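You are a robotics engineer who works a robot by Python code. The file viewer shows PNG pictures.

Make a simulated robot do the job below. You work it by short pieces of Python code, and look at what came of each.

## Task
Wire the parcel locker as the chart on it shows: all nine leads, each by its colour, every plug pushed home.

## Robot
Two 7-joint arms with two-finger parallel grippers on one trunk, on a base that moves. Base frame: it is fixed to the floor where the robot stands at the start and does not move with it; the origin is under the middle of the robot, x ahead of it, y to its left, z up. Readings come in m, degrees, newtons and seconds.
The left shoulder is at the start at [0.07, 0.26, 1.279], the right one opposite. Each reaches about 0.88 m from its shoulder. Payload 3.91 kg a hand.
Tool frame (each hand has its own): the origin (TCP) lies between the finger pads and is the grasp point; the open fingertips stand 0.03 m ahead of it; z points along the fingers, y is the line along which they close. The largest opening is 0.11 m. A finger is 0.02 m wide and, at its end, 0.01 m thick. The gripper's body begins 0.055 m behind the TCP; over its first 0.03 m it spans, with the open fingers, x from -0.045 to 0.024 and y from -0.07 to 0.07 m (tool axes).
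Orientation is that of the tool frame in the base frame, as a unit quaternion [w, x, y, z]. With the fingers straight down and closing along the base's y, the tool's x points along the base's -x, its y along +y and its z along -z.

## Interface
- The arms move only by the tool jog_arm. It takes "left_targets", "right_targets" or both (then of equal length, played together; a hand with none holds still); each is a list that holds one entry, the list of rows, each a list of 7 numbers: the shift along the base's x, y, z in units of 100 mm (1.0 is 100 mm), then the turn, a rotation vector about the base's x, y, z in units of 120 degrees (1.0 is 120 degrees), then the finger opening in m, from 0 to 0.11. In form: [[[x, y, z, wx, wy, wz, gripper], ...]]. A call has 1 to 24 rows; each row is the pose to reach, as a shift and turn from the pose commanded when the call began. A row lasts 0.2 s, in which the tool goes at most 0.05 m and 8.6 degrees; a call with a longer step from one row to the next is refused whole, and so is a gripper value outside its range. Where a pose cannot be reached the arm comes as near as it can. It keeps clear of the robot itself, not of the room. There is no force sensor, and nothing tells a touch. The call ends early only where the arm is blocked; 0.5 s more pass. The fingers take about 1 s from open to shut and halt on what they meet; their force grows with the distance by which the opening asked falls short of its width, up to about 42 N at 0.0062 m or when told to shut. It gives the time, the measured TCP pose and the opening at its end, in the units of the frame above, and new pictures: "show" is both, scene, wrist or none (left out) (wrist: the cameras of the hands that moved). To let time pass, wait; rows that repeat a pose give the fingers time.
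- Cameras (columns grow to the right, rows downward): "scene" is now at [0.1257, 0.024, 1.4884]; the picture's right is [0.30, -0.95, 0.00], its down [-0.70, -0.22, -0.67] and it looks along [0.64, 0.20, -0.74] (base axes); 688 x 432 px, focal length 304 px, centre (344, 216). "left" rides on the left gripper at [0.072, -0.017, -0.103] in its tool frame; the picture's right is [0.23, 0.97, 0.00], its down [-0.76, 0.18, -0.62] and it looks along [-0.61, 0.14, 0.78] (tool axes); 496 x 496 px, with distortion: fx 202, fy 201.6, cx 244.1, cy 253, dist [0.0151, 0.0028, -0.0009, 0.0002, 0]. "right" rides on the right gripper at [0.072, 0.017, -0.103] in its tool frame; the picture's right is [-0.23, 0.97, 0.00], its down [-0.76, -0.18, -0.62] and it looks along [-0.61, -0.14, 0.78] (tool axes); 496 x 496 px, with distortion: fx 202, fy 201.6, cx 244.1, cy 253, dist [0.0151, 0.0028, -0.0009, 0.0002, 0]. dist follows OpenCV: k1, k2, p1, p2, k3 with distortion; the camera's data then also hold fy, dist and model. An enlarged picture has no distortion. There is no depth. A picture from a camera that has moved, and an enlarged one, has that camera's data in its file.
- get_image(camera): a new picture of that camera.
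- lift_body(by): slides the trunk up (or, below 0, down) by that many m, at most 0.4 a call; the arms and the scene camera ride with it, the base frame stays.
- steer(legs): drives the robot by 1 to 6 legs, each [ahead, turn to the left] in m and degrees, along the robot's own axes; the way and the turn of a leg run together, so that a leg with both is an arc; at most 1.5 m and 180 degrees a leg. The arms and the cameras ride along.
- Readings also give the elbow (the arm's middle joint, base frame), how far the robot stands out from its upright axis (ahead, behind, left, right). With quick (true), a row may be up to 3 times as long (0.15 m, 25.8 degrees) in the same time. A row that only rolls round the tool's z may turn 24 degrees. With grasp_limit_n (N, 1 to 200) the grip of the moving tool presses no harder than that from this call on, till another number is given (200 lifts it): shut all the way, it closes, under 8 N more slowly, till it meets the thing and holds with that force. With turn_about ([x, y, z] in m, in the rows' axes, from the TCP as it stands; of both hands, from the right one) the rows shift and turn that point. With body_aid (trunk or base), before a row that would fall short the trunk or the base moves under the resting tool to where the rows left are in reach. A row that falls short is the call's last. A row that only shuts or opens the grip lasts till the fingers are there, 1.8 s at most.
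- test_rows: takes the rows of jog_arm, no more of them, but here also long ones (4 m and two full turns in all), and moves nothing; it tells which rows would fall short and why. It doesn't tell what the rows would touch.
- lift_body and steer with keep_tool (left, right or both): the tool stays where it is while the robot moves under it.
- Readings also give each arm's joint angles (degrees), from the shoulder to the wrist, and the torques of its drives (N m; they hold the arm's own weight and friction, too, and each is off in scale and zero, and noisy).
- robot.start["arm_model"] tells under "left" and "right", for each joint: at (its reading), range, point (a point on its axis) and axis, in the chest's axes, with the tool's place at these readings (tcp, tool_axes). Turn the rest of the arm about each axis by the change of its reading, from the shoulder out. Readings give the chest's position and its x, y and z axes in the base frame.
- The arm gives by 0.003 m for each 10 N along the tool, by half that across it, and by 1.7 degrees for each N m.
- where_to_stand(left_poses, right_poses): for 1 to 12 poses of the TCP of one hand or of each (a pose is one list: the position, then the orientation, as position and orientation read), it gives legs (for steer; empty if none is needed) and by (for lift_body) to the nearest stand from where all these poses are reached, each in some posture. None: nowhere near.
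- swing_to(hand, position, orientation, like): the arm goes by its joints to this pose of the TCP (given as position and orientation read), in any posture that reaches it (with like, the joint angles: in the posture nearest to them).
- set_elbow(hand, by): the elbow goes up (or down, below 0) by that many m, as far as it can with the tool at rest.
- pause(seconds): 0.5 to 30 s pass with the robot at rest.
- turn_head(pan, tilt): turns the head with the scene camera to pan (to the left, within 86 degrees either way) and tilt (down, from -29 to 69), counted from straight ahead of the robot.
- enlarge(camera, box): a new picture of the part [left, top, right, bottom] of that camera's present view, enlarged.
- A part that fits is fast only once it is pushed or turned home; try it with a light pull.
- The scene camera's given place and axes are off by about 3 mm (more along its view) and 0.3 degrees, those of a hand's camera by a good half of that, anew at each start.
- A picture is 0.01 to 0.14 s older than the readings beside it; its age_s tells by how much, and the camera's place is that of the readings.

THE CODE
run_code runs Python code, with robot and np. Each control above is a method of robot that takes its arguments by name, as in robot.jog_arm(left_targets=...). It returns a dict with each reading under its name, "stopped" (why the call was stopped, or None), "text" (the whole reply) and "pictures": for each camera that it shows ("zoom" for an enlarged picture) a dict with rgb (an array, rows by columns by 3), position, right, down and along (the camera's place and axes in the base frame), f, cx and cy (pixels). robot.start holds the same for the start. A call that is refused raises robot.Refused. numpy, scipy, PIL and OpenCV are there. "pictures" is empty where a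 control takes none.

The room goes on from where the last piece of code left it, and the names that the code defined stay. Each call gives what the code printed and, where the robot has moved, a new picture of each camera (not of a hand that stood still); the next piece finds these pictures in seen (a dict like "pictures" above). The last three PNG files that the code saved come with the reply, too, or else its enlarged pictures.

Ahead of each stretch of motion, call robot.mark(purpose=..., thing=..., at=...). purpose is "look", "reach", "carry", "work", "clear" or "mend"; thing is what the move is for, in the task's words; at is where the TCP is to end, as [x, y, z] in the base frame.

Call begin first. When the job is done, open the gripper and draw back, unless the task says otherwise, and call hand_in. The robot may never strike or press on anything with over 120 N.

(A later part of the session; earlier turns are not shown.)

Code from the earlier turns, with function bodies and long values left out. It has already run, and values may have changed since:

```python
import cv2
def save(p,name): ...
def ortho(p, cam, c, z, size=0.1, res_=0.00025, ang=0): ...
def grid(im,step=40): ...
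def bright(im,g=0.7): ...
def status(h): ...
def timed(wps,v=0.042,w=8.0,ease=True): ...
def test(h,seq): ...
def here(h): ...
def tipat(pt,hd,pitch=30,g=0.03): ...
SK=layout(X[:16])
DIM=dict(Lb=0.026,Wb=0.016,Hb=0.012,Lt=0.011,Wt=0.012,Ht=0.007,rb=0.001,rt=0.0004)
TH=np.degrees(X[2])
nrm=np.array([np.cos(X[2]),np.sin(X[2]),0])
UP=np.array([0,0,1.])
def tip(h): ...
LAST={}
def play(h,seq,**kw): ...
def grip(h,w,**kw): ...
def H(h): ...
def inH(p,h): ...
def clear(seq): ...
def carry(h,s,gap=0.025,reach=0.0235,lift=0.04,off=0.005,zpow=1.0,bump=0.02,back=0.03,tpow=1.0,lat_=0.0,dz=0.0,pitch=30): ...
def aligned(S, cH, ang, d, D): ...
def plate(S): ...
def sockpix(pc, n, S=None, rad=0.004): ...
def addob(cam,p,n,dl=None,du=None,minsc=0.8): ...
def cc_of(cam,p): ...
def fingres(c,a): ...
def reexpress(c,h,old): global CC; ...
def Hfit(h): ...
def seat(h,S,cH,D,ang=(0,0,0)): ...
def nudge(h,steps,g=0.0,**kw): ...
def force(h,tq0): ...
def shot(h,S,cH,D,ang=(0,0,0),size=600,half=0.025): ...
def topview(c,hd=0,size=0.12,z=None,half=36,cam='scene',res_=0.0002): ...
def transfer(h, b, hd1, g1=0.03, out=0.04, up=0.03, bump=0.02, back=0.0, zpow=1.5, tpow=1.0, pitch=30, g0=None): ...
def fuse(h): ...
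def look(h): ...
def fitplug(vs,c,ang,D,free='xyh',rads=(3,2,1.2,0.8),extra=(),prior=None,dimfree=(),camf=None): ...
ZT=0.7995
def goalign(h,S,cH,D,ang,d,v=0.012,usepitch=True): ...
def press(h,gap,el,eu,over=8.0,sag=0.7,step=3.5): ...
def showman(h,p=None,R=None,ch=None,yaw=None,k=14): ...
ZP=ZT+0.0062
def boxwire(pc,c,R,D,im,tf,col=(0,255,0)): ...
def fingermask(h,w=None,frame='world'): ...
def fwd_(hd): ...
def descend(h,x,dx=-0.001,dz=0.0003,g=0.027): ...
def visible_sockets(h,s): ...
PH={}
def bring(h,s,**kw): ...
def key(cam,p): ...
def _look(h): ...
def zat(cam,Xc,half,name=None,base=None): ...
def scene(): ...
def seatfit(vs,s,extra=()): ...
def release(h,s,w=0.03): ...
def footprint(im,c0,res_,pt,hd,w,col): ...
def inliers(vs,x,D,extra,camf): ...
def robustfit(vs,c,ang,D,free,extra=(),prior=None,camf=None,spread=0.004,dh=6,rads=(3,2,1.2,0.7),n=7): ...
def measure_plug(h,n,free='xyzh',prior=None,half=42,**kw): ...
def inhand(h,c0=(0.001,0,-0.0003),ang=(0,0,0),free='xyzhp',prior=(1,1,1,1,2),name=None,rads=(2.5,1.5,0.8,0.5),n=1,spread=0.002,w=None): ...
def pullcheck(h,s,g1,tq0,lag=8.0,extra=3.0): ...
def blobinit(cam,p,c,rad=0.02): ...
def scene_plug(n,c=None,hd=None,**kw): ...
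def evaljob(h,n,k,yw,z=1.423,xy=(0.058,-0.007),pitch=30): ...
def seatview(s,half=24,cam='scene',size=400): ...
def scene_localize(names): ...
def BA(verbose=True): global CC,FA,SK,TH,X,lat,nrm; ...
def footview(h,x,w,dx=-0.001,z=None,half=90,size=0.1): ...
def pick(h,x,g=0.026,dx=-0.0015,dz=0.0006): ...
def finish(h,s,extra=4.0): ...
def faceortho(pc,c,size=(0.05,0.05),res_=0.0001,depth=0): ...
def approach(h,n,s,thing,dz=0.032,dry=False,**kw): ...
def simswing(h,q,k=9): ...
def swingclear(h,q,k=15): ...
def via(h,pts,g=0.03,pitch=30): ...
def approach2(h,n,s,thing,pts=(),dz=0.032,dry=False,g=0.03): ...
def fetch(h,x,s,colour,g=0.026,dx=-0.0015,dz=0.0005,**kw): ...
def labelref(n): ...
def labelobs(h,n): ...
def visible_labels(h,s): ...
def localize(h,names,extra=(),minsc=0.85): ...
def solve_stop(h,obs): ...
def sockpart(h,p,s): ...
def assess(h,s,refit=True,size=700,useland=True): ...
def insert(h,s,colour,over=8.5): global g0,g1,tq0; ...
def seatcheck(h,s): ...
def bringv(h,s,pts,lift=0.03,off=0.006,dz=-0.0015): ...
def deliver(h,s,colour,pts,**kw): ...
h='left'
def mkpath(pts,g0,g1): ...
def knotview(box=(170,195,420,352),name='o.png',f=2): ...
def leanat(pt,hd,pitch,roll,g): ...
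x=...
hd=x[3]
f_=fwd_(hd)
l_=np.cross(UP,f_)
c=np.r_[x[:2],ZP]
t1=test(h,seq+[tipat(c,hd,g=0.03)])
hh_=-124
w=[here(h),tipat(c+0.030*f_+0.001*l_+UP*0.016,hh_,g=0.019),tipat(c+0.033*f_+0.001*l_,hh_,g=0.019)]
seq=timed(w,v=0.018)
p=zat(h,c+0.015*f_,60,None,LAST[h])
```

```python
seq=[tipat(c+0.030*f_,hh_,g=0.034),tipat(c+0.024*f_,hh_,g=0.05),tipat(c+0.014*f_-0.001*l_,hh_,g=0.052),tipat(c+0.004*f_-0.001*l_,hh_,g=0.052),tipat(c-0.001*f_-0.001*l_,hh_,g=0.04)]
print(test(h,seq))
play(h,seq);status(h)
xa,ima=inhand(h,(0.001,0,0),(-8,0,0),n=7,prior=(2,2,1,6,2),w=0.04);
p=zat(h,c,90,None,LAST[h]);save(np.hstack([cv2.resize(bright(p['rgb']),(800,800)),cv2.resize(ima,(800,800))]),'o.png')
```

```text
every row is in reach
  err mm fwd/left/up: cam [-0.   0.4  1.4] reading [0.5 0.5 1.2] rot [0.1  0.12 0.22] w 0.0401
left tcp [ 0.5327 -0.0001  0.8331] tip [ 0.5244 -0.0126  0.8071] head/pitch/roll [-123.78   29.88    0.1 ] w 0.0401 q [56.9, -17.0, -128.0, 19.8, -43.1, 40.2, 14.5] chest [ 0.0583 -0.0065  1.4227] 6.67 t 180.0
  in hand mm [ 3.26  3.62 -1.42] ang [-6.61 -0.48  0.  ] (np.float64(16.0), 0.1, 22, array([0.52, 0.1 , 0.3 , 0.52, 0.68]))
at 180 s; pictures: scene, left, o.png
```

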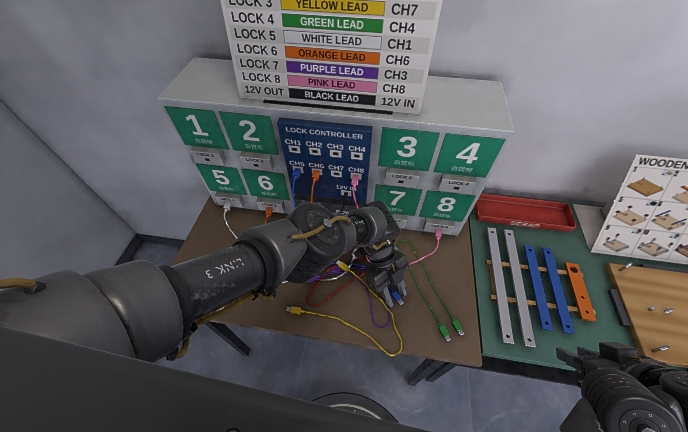

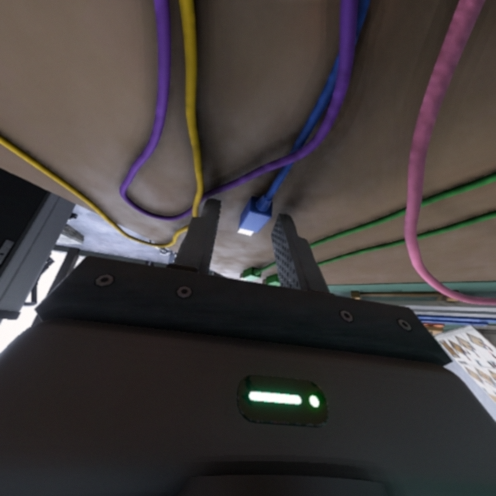

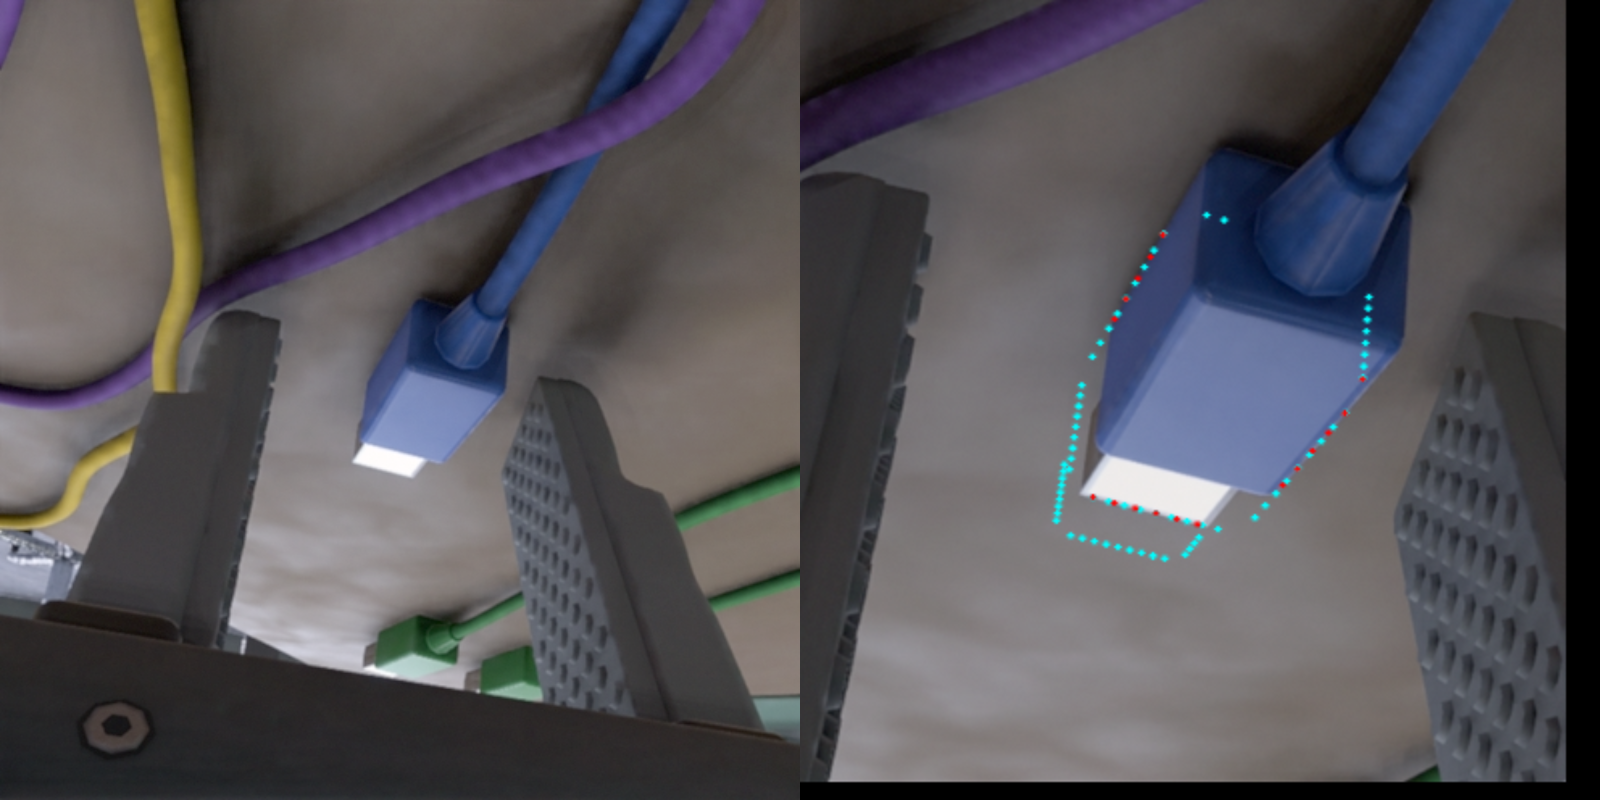

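```python
xa,ima=inhand(h,(-0.006,0.005,-0.0014),(-7,0,0),n=7,prior=(4,2,0.7,6,2),w=0.04);save(cv2.resize(ima,(700,700)),'o.png')
```

```text
  in hand mm [-3.93  4.52 -1.55] ang [-6.17  0.24  0.  ] (np.float64(47.1), 0.21, 56, array([0.34, 0.07, 0.22, 0.16, 0.25]))
at 180 s; pictures: o.png
```

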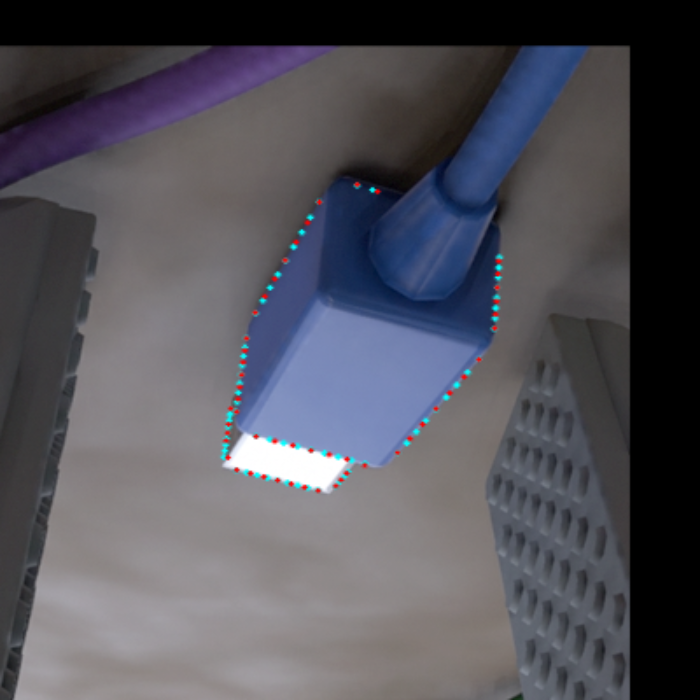

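```python
fh=fwd_(hh_);lh=np.cross(UP,fh)
tgt=tip(h)+fh*(-0.005)+lh*0.0035-UP*0.001
seq=[tipat(tgt,hh_,g=0.03)];t1=test(h,seq);print(t1)
if 'every row' in t1:
    play(h,seq);grip(h,0.0)
    xb,imb=inhand(h,(0.001,0,-0.0005),(0,0,0),free='xyzhp',prior=(2,1,0.8,0.6,3),n=5);PH[h]=xb;save(cv2.resize(imb,(700,700)),'o.png');status(h)
```

```text
every row is in reach
  err mm fwd/left/up: cam [-0.8 -0.4 -0.8] reading [-0.4 -0.7 -1.1] rot [0.05 0.11 0.23] w 0.0303
  w 0.0149 t 181.7
  in hand mm [ 1.8   0.19 -0.37] ang [-1.49 -0.56  0.  ] (np.float64(12.9), 0.2, 19, array([1.04, 0.24, 0.6 , 0.32, 0.47]))
left tcp [0.5387 0.0027 0.8311] tip [ 0.5304 -0.0097  0.8051] head/pitch/roll [-123.77   29.89    0.06] w 0.0149 q [56.2, -18.2, -134.5, 16.7, -38.2, 45.5, 19.3] chest [ 0.0584 -0.0064  1.4227] 6.67 t 181.7
at 182 s; pictures: scene, left, o.png
```

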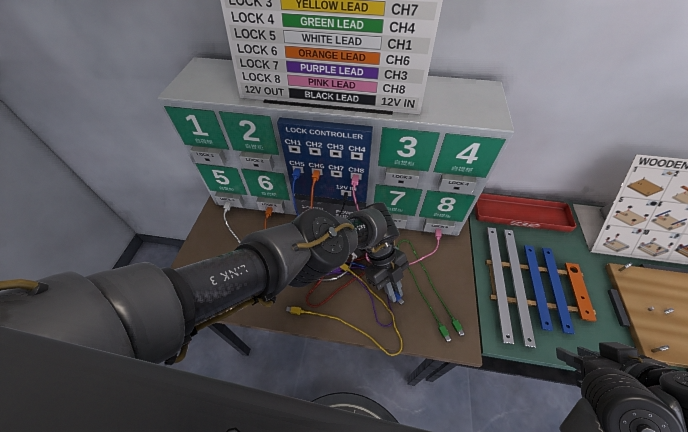

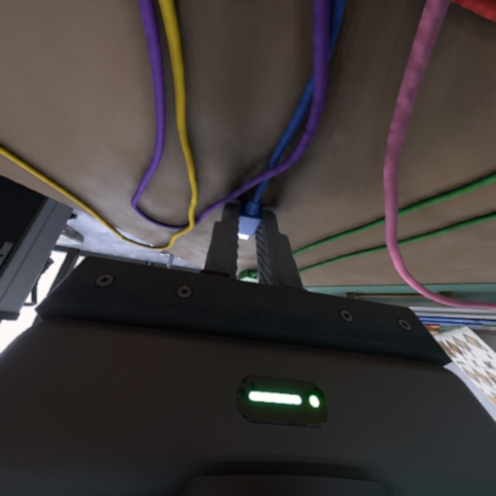

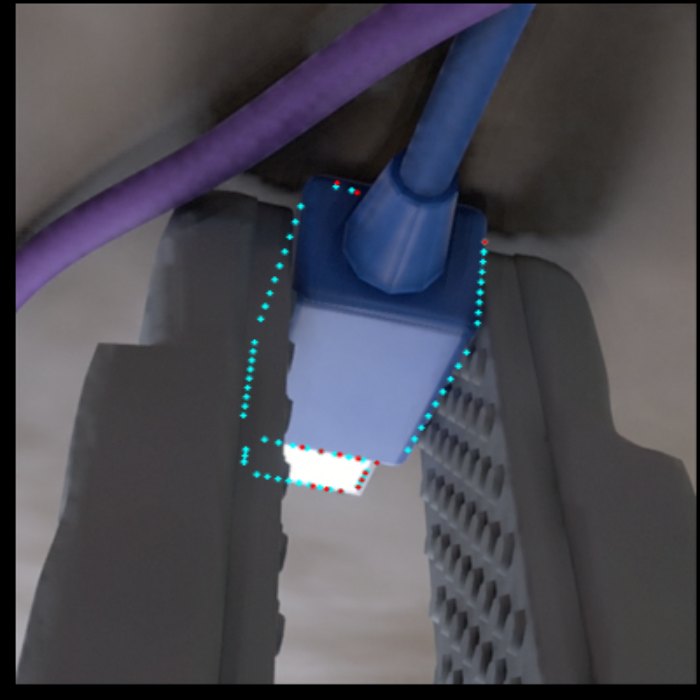

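```python
a=tip(h)
for e,he in (((0.555,-0.04,0.89),-116),((0.548,-0.04,0.89),-112),((0.54,-0.04,0.89),-110)):
    w=via(h,[(a+np.array([0.012,-0.014,0.018]),-120),(np.array(e),he)],g=0.0);seq=timed(w,v=0.03)
    t1=test(h,seq);print(e,len(seq),clear(seq),t1[:130])
    if 'every row' in t1:
        robot.mark(purpose="carry",thing="blue lead to LOCK 2",at=tipat(SK['L2']-0.0455*nrm,TH)[0].tolist())
        play(h,seq);status(h);scene();knotview((280,240,420,355),'o.png',2)
        look('right');p=zat('right',np.array([0.54,0.05,0.82]),70,None,LAST['right'])
        save(cv2.resize(bright(p['rgb']),(900,900),interpolation=cv2.INTER_CUBIC),'r.png');break
```

```text
(0.555, -0.04, 0.89) 5 hand clears face 57 mm, table 68 mm every row is in reach
  err mm fwd/left/up: cam [-0.5 -0.2  0.3] reading [-0.4 -0.7  0.6] rot [ 0.1  -0.1  -0.27] w 0.0148
left tcp [ 0.5616 -0.0259  0.9163] tip [ 0.555  -0.0394  0.8904] head/pitch/roll [-116.27   30.1     0.09] w 0.0148 q [66.8, -8.9, -109.9, 42.7, -50.6, 23.4, 23.7] chest [ 0.0593 -0.0058  1.4219] 6.67 t 183.1
at 184 s; pictures: scene, left, o.png, r.png
```

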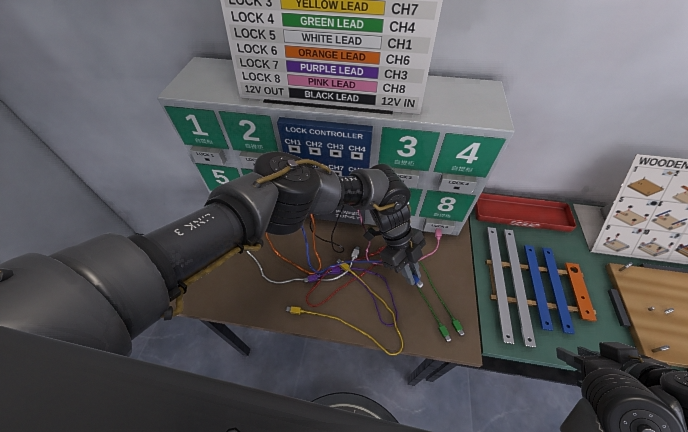

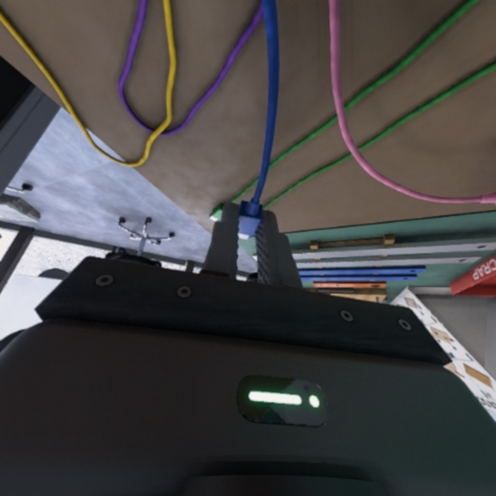

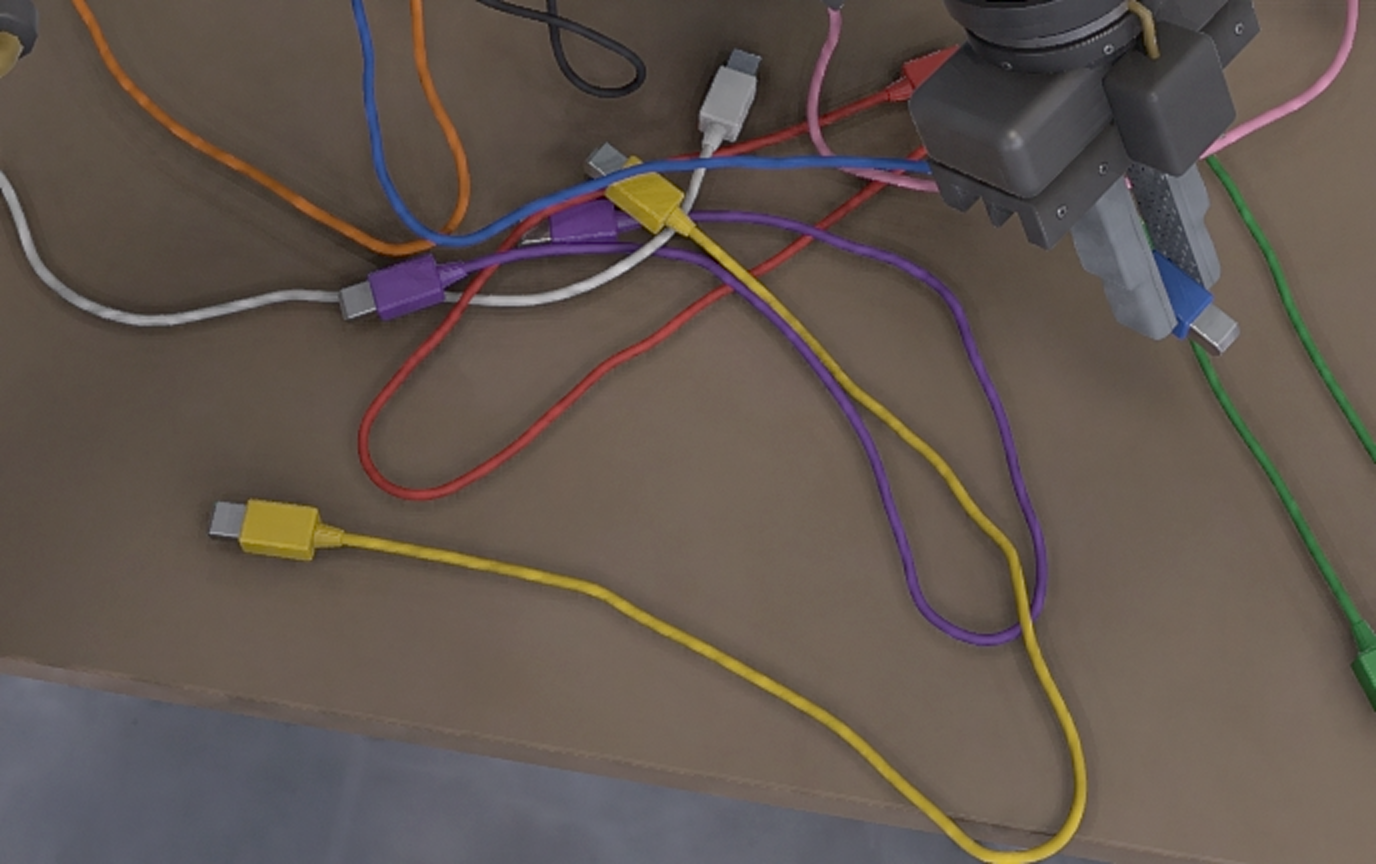

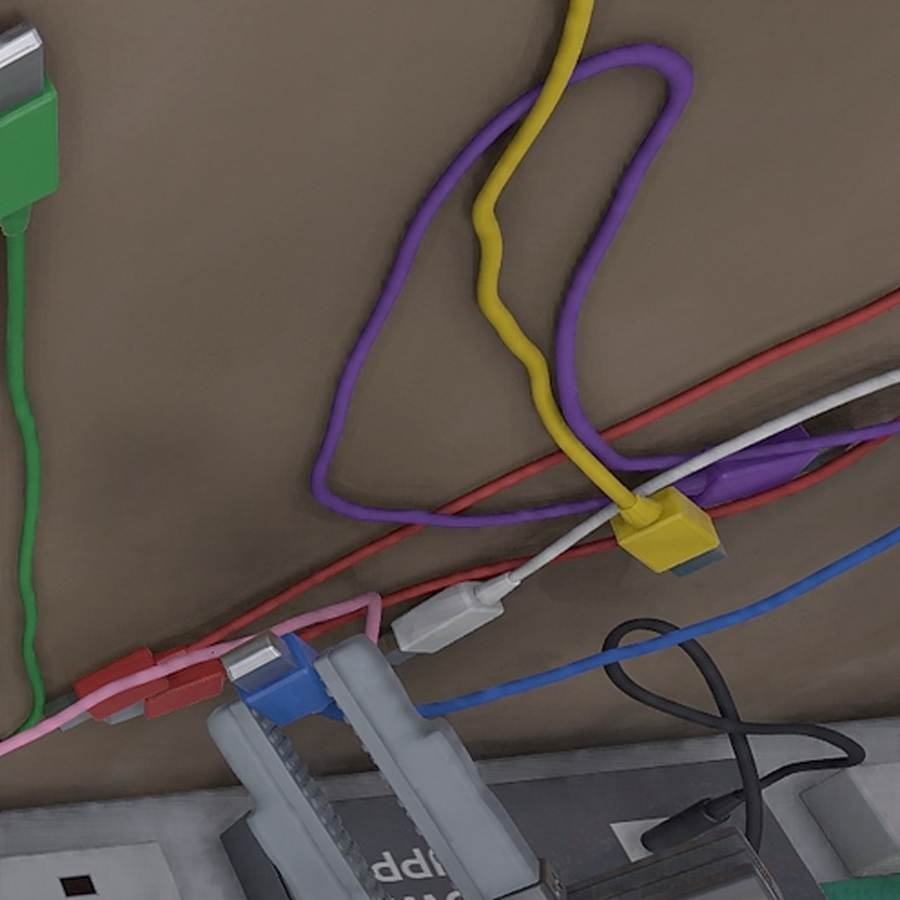

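```python
s='L2'
for pts in ([(np.array((0.505,0.02,0.99)),-85),(np.array((0.49,0.17,1.08)),-40),(np.array((0.55,0.36,1.07)),0)],
            [(np.array((0.52,0.02,0.97)),-85),(np.array((0.52,0.17,1.05)),-45),(np.array((0.56,0.36,1.06)),-5)]):
    if deliver(h,s,'blue',pts,lift=0): break
```

```text
19 hand clears face 49 mm, table 159 mm every row is in reach
  err mm fwd/left/up: cam [-1.7 -0.4  0.4] reading [-1.8 -0.2  0.6] rot [-0.05 -0.02  0.37] w 0.0148
left tcp [0.6133 0.4248 1.067 ] tip [0.6281 0.4272 1.041 ] head/pitch/roll [ 9.48 30.02 -0.05] w 0.0148 q [73.0, 51.6, -88.5, 98.0, -56.0, -33.0, 128.6] chest [ 0.0592 -0.0063  1.4229] 6.67 t 188.3
  in hand mm [ 1.8   0.21 -0.56] ang [-1.47 -0.38  0.  ] (np.float64(5.8), 0.22, 10, array([0.12, 0.24, 0.3 , 1.44]))
   left L1 score 0.97 left/up [-0.07 -0.12] size [12.97  8.96]
   label L6 score 0.69 [-0.2  0.4]
   label L5 score 0.97 [-0.2 -0.1]
  stop offset [-0.02  0.11  0.13  0.08  0.2  -0.08] res [ 0.2  0.1 -0.2 -0. ]
   socket L2 edges {'L': -0.2, 'T': 0.3, 'B': 0.21}
  stop offset [ 0.08  0.32 -0.12  0.29  0.25 -0.34] res [ 0.3 -0.8  0.1  0.1 -0.2  0.5]
  shoulder gap 32.3 | tip left -6.58 up -1.92 mm | yaw/pitch/roll [-1.11 -0.38 -0.03] torques [20.22, 3.31, 8.67, 0.6, 0.76, -0.36, 0.17]
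at 188 s; pictures: scene, left, o.png
```

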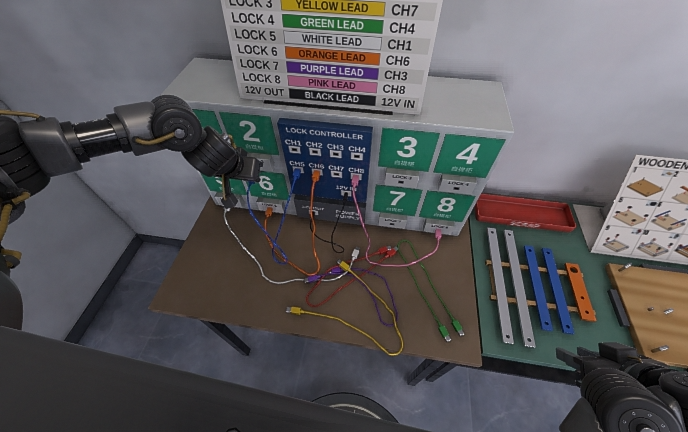

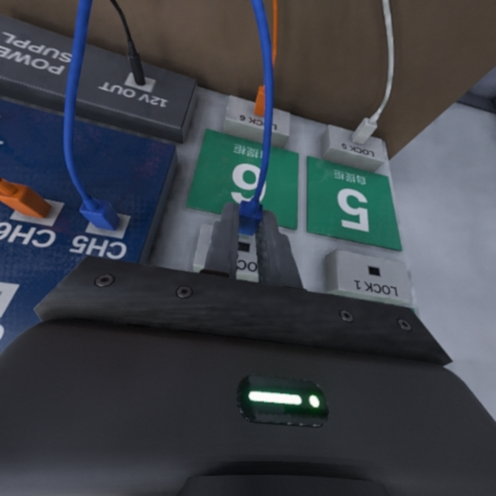

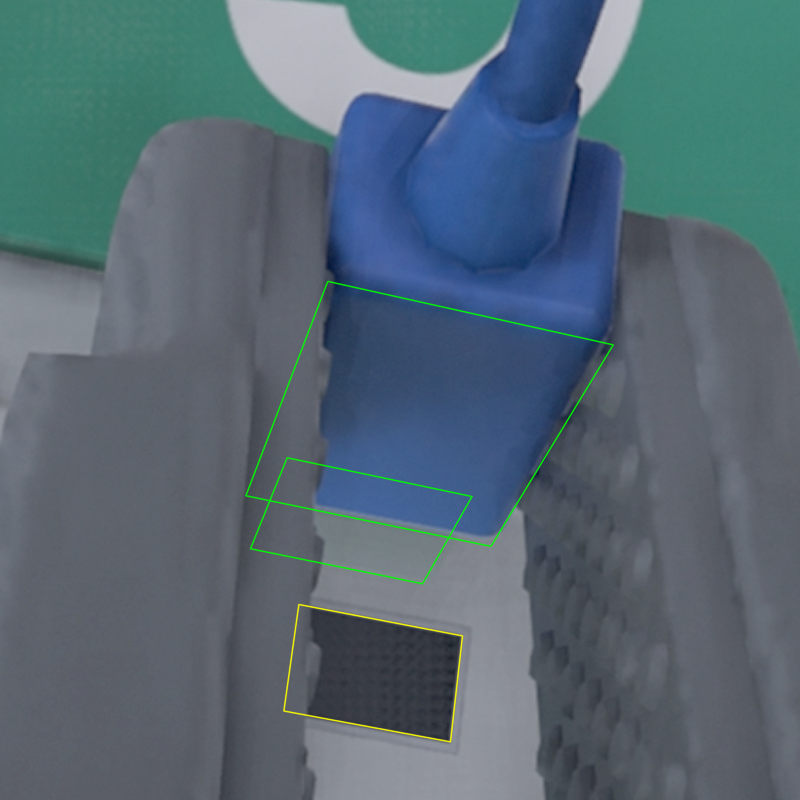

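```python
if insert(h,s,'blue') and finish(h,s): save(seatcheck(h,s),'r.png')
```

```text
err mm fwd/left/up: cam [ 0.4 -0.1  0.2] reading [0.7 0.6 0.2] rot [ 0.03 -0.27 -0.27] w 0.0148
  in hand mm [ 1.8   0.22 -0.66] ang [-1.44 -1.1   0.  ] (np.float64(8.9), 0.17, 13, array([0.12, 0.14, 0.3 , 0.51]))
   left L1 score 0.97 left/up [-0.67  0.62] size [12.94  8.96]
   label C5 score 0.98 [-0.6  0.5]
   label L6 score 0.72 [-0.5  1. ]
  stop offset [-0.16  0.61 -0.47 -0.25  0.2   0.05] res [ 0.   0.2  0.  -0. ]
   socket L2 edges {'L': -0.07, 'T': 0.09}
  stop offset [-0.18  0.67 -0.52 -0.25  0.21 -0.11] res [ 0.1  0.   0.2 -0.3 -0.2  0.4]
  shoulder gap 17.3 | tip left -0.51 up -0.23 mm | yaw/pitch/roll [-0.69 -1.09  0.02] torques [20.47, 3.71, 9.24, 0.92, 0.91, -0.42, 0.17]
  moved fwd/left/up [19.3 -0.3 -1. ] asked (25.76, np.float64(0.51), -0.37) w 0.0148 
   left L1 score 0.97 left/up [ 0.41 -0.69] size [13.02  9.02]
   label C5 score 0.98 [-0.9 -0.9]
   label L6 score 0.73 [ 0.  -0.9]
  stop offset [ 0.65  0.4   0.45 -0.46 -0.13  0.52] res [-0.1  0.3 -0.1 -0.5]
  shoulder gap -2.2 | tip left -0.38 up -0.74 mm | yaw/pitch/roll [-0.96 -0.57  0.08] torques [25.61, 3.81, 11.69, -0.88, 2.82, -1.61, 0.15]
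force [9.2 1.3 2.2]
Traceback (most recent call last):
  File "code138", line 1, in <module>
    if insert(h,s,'blue') and finish(h,s): save(seatcheck(h,s),'r.png')
                              ~~~~~~^^^^^
  File "code90", line 4, in finish
    ok=pullcheck(h,s,g1,tq0,lag,extra);print('holds',ok)
  File "code83", line 4, in pullcheck
    pull(h,lag,extra,sag=0.6);localize(h,visible_sockets(h,s));g2=seat(h,SK[s],PH[h][:3],DIM,PH[h][3:6]);F=force(h,tq0);print('force',F)
    ~~~~^^^^^^^^^^^^^^^^^^^^^
TypeError: 'list' object is not callable
at 191 s; pictures: scene, left, o.png
```

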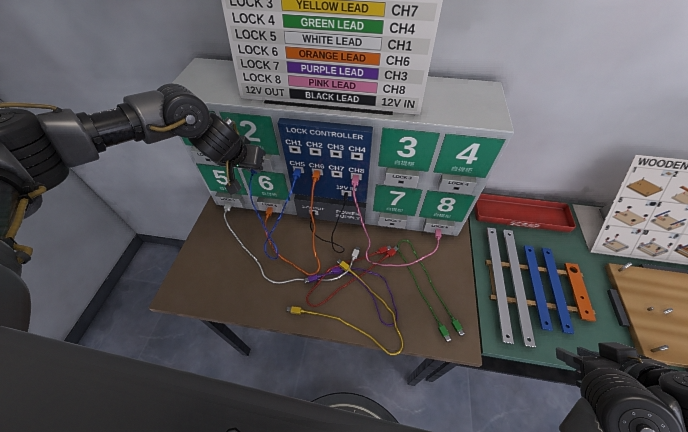

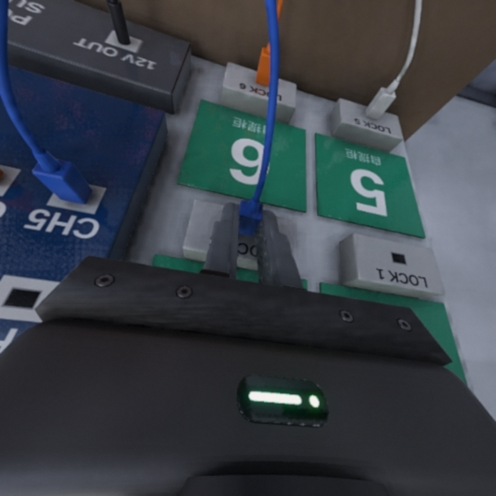

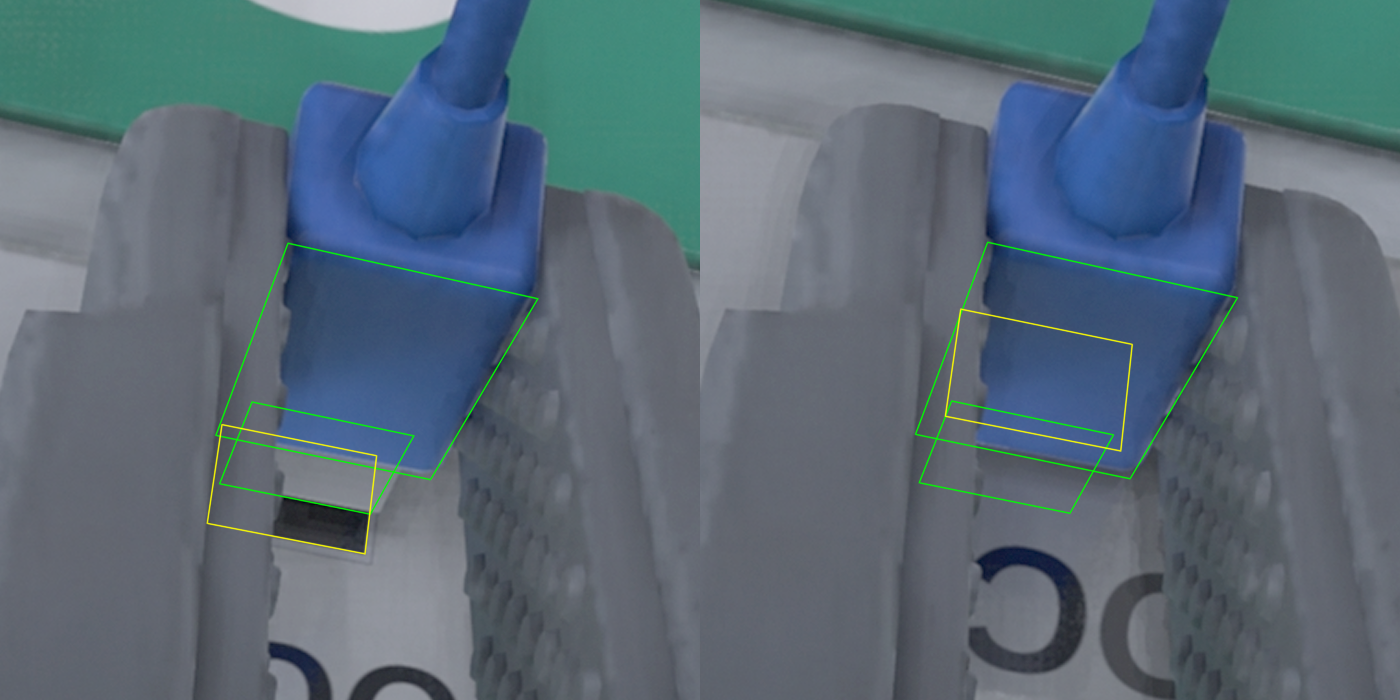

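```python
import linecache,re,ast
defs={}
for k_ in sorted([k for k in linecache.cache if re.match(r'code\d+$',k)],key=lambda k:int(k[4:])):
    src=''.join(linecache.cache[k_][2])
    try: tree=ast.parse(src)
    except Exception: continue
    for nd in tree.body:
        if isinstance(nd,ast.FunctionDef): defs[nd.name]=ast.get_source_segment(src,nd)
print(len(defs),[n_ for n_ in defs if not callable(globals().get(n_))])
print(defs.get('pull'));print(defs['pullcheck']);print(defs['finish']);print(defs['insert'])
```

```text
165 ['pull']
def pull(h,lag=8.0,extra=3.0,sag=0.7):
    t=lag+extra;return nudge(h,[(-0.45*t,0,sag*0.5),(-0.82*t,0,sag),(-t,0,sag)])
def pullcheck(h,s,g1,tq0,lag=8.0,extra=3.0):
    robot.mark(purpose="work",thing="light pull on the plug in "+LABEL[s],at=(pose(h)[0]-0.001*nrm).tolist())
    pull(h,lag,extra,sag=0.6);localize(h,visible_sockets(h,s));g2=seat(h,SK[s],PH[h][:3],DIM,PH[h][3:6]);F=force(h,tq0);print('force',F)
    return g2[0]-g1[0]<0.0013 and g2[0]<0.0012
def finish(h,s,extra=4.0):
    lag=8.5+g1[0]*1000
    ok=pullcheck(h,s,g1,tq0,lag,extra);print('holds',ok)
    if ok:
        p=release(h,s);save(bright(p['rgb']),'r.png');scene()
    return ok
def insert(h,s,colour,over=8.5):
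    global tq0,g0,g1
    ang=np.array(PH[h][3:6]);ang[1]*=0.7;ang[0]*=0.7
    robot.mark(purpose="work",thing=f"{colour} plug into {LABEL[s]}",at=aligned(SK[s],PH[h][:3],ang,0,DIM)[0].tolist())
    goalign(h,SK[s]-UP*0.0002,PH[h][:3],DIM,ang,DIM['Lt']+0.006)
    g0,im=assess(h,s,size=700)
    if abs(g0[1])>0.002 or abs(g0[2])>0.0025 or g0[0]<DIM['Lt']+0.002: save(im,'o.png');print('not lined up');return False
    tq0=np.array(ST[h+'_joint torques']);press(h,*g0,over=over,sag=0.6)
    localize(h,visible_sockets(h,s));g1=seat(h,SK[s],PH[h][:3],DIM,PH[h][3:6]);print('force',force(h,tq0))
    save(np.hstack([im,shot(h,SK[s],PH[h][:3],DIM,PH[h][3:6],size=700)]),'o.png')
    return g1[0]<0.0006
at 191 s; pictures: none, as the robot has not moved
```

```python
exec(defs['pull'])
if finish(h,s): save(seatcheck(h,s),'r.png')
```

```text
moved fwd/left/up [-0.1 -0.1 -0.5] asked (np.float64(-10.301358783110402), 0, 0.6) w 0.0148 
   left L1 score 0.97 left/up [ 0.02 -0.41] size [13.01  9.  ]
   label C5 score 0.98 [ 0.  -0.5]
   label L6 score 0.74 [0.  0.1]
  stop offset [ 0.03 -0.05  0.45 -0.07 -0.06  0.18] res [-0.1  0.   0.  -0.2]
  shoulder gap -2.2 | tip left -0.59 up -0.67 mm | yaw/pitch/roll [-0.54 -1.35  0.07] torques [18.97, 4.46, 8.18, 2.39, 0.26, 0.3, 0.14]
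force [-7.3 -0.2  2.3]
holds True
  w 0.0299 t 193.4
   left L1 score 0.97 left/up [ 0.06 -1.06] size [12.98  8.98]
   label C5 score 0.98 [ 0.2 -1.2]
   label L6 score 0.75 [ 0.3 -0.6]
  stop offset [-0.05 -0.14  1.13 -0.17 -0.17 -0.01] res [-0.   0.   0.1 -0.3]
   left L1 score 0.97 left/up [ 0.06 -1.06] size [12.97  8.97]
   label C5 score 0.98 [ 0.2 -1.2]
   label L6 score 0.75 [ 0.3 -0.6]
  stop offset [-0.05 -0.14  1.13 -0.17 -0.17 -0.01] res [-0.   0.   0.1 -0.3]
   label L2 score 0.87 [ 0.2 -1.1]
  stop offset [-0.04 -0.18  1.12 -0.14 -0.16  0.11] res [-0.1 -0.   0.  -0.3  0.2  0.1]
  seat of L2 if on axis: gap 0.03 left -0.48 (1.07, 39, array([0.12, 0.06, 0.01]))
at 193 s; pictures: scene, left, r.png
```

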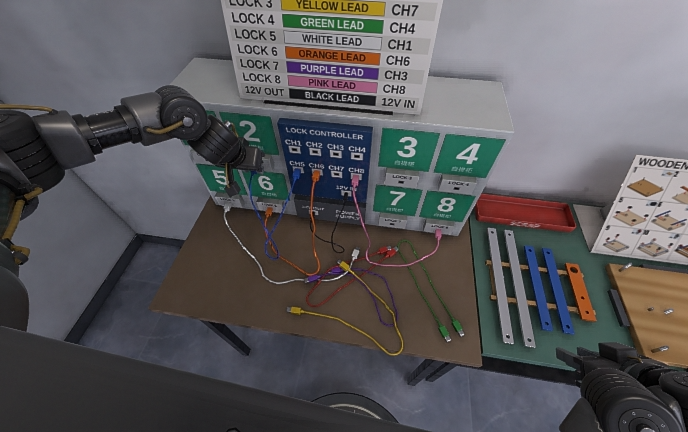

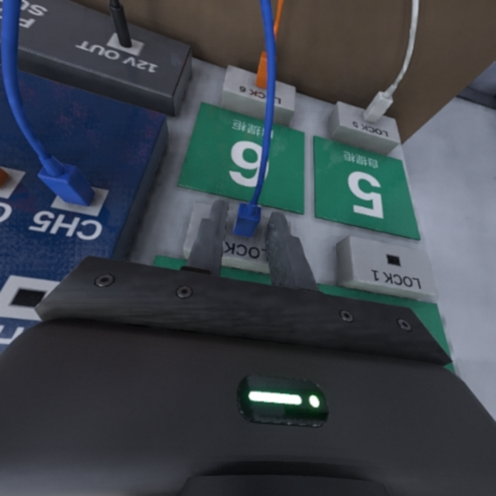

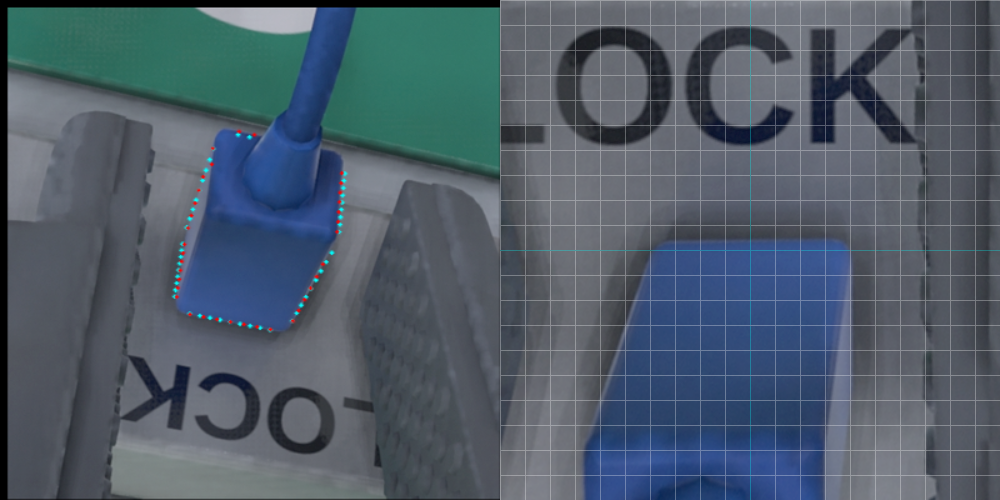

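```python
knotview((295,238,405,307),'o.png',2.4)
look('right');p=zat('right',np.array([0.56,0.14,0.81]),36,None,LAST['right'])
save(cv2.resize(bright(p['rgb']),(1000,1000),interpolation=cv2.INTER_CUBIC),'r.png')
p=zat('scene',np.array([0.53,0.12,ZT]),90,None,LAST['scene'])
im=grid(bright(ortho(p,'scene',np.array([0.55,0.10]),ZT+0.003,size=0.48,res_=0.0004,ang=0)),125)
save(im,'t.png')
```

```text
at 193 s; pictures: o.png, r.png, t.png
```

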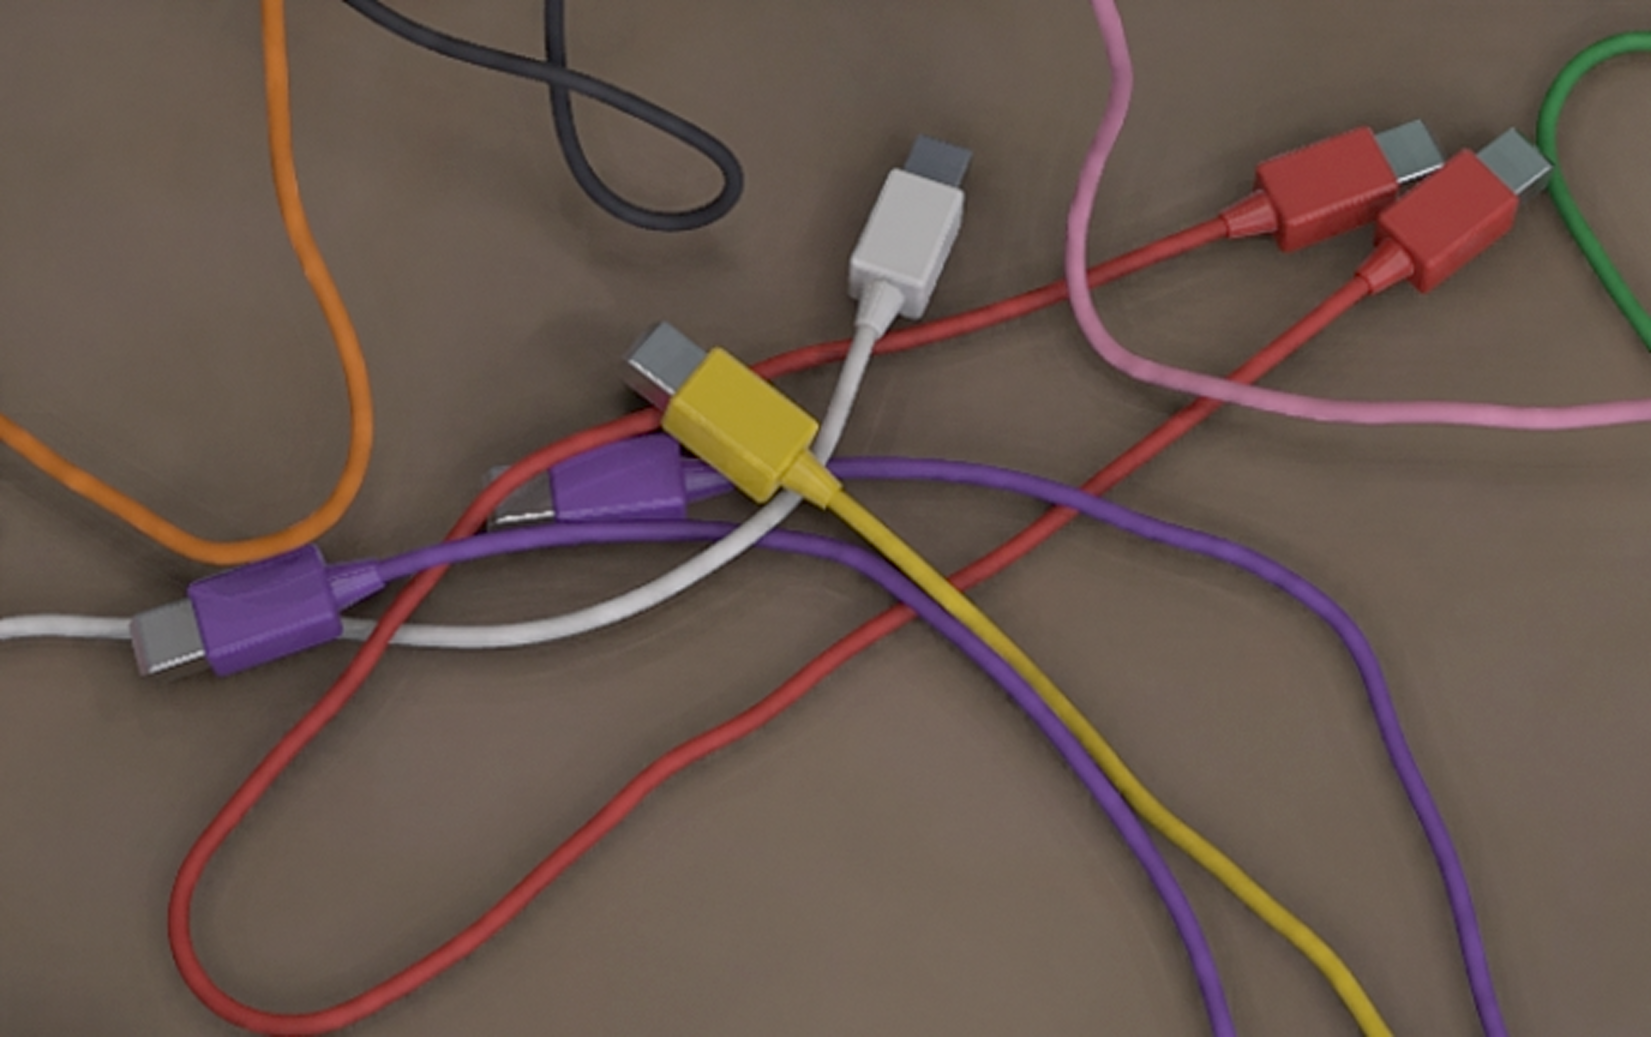

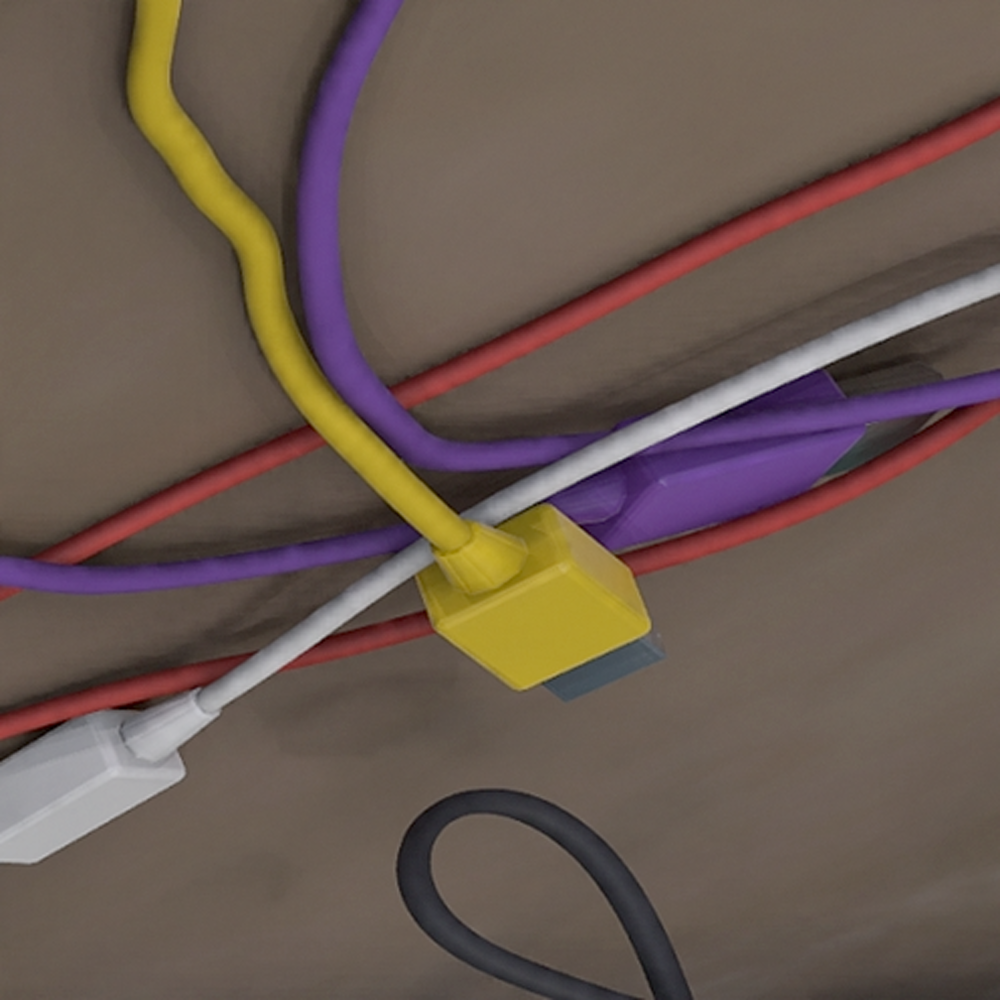

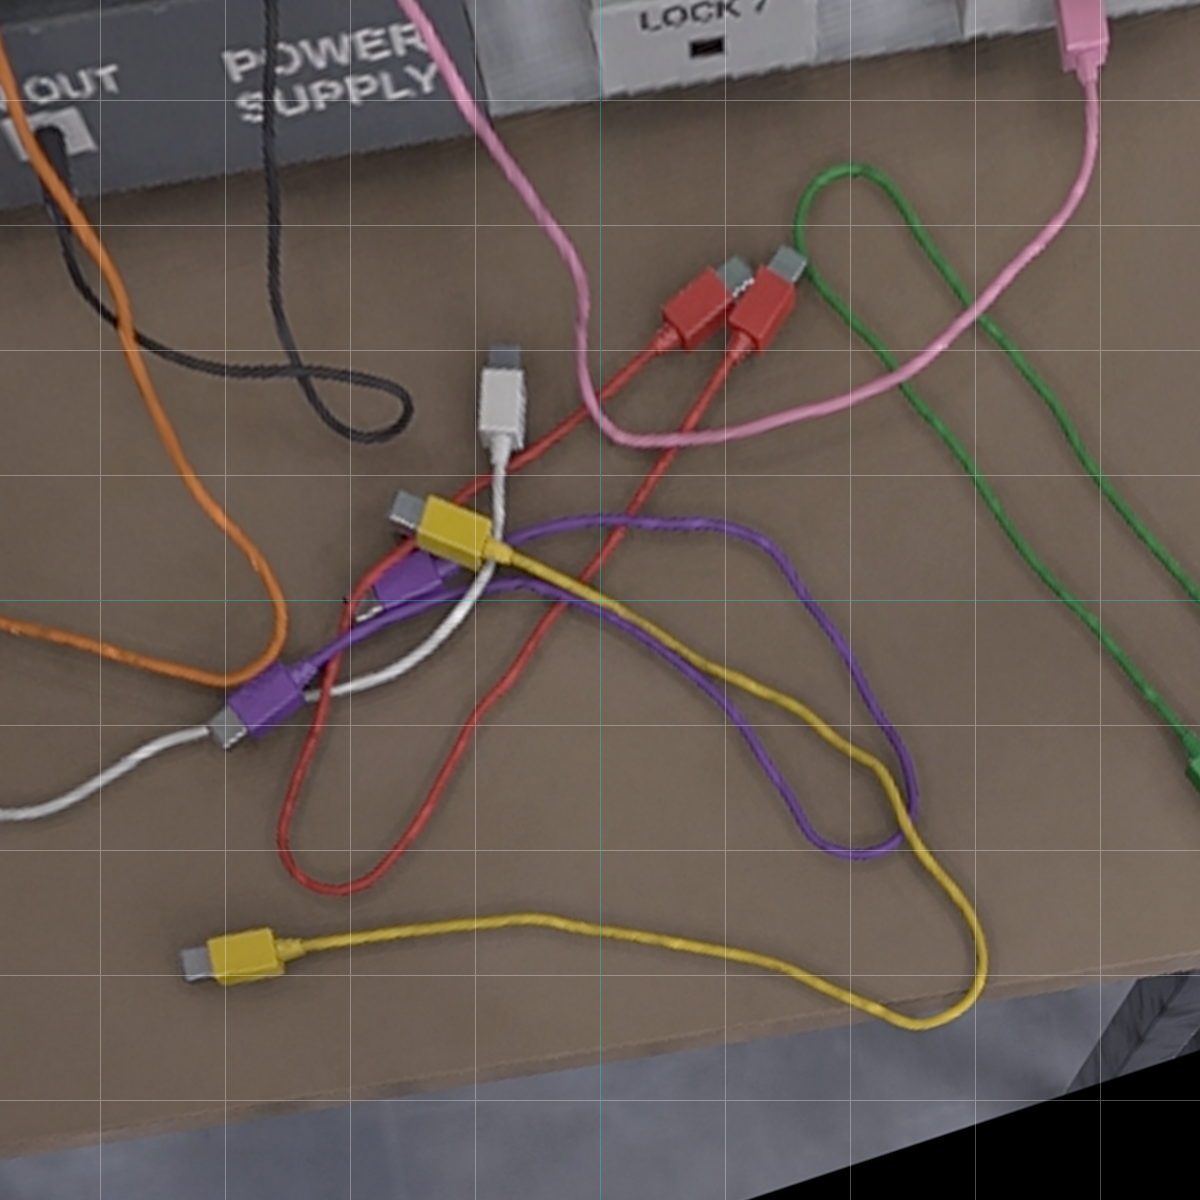

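```python
def twoview(c,hd,pit=0,rol=0,free='xyzhpr',cams=('scene','right'),spread=0.003,dh=8,n=7,prior=None):
    vs=[(cm,zat(cm,c,24 if cm=='scene' else 26,None,LAST[cm])) for cm in cams]
    x,im,q=robustfit(vs,np.array(c,float),[hd,pit,rol],DIM,free,n=n,spread=spread,dh=dh,prior=prior)
    print('  ',x[:3],x[3:6].round(1),q);return x,im
def tri(rays):
    A_=np.zeros((3,3));b_=np.zeros(3)
    for o_,d_ in rays: d_=d_/np.linalg.norm(d_);M_=np.eye(3)-np.outer(d_,d_);A_+=M_;b_+=M_@o_
    return np.linalg.solve(A_,b_)
scene_localize(['L7','L3','C7','C3','L4'])
x,im=twoview((0.623,0.138,0.812),0,-12,0,prior=[10,10,10,20,20,20]);save(cv2.resize(im,None,fx=1.6,fy=1.6),'o.png')
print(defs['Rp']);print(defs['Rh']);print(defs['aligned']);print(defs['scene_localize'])
```

```text
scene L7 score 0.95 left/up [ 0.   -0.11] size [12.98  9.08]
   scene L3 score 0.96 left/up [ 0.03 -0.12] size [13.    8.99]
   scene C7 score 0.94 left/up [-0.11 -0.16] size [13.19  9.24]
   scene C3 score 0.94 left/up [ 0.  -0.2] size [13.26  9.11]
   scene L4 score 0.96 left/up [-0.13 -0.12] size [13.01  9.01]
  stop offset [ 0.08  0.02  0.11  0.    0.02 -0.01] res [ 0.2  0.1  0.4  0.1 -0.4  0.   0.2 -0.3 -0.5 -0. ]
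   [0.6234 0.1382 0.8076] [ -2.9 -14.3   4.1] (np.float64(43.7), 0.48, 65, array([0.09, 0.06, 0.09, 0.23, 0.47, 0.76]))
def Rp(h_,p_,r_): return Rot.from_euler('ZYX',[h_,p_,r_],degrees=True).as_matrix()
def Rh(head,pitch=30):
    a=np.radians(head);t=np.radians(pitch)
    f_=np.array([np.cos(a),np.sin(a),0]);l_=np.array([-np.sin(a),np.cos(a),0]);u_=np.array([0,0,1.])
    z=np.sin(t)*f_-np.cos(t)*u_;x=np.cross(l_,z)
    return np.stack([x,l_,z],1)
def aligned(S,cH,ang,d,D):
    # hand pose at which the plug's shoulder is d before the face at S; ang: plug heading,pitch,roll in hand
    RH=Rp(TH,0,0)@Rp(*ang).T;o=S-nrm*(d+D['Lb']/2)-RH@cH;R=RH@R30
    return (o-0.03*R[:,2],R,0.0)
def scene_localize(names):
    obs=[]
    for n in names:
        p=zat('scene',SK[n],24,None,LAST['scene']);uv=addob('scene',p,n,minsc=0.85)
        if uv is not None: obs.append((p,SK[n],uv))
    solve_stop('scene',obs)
at 193 s; pictures: o.png
```

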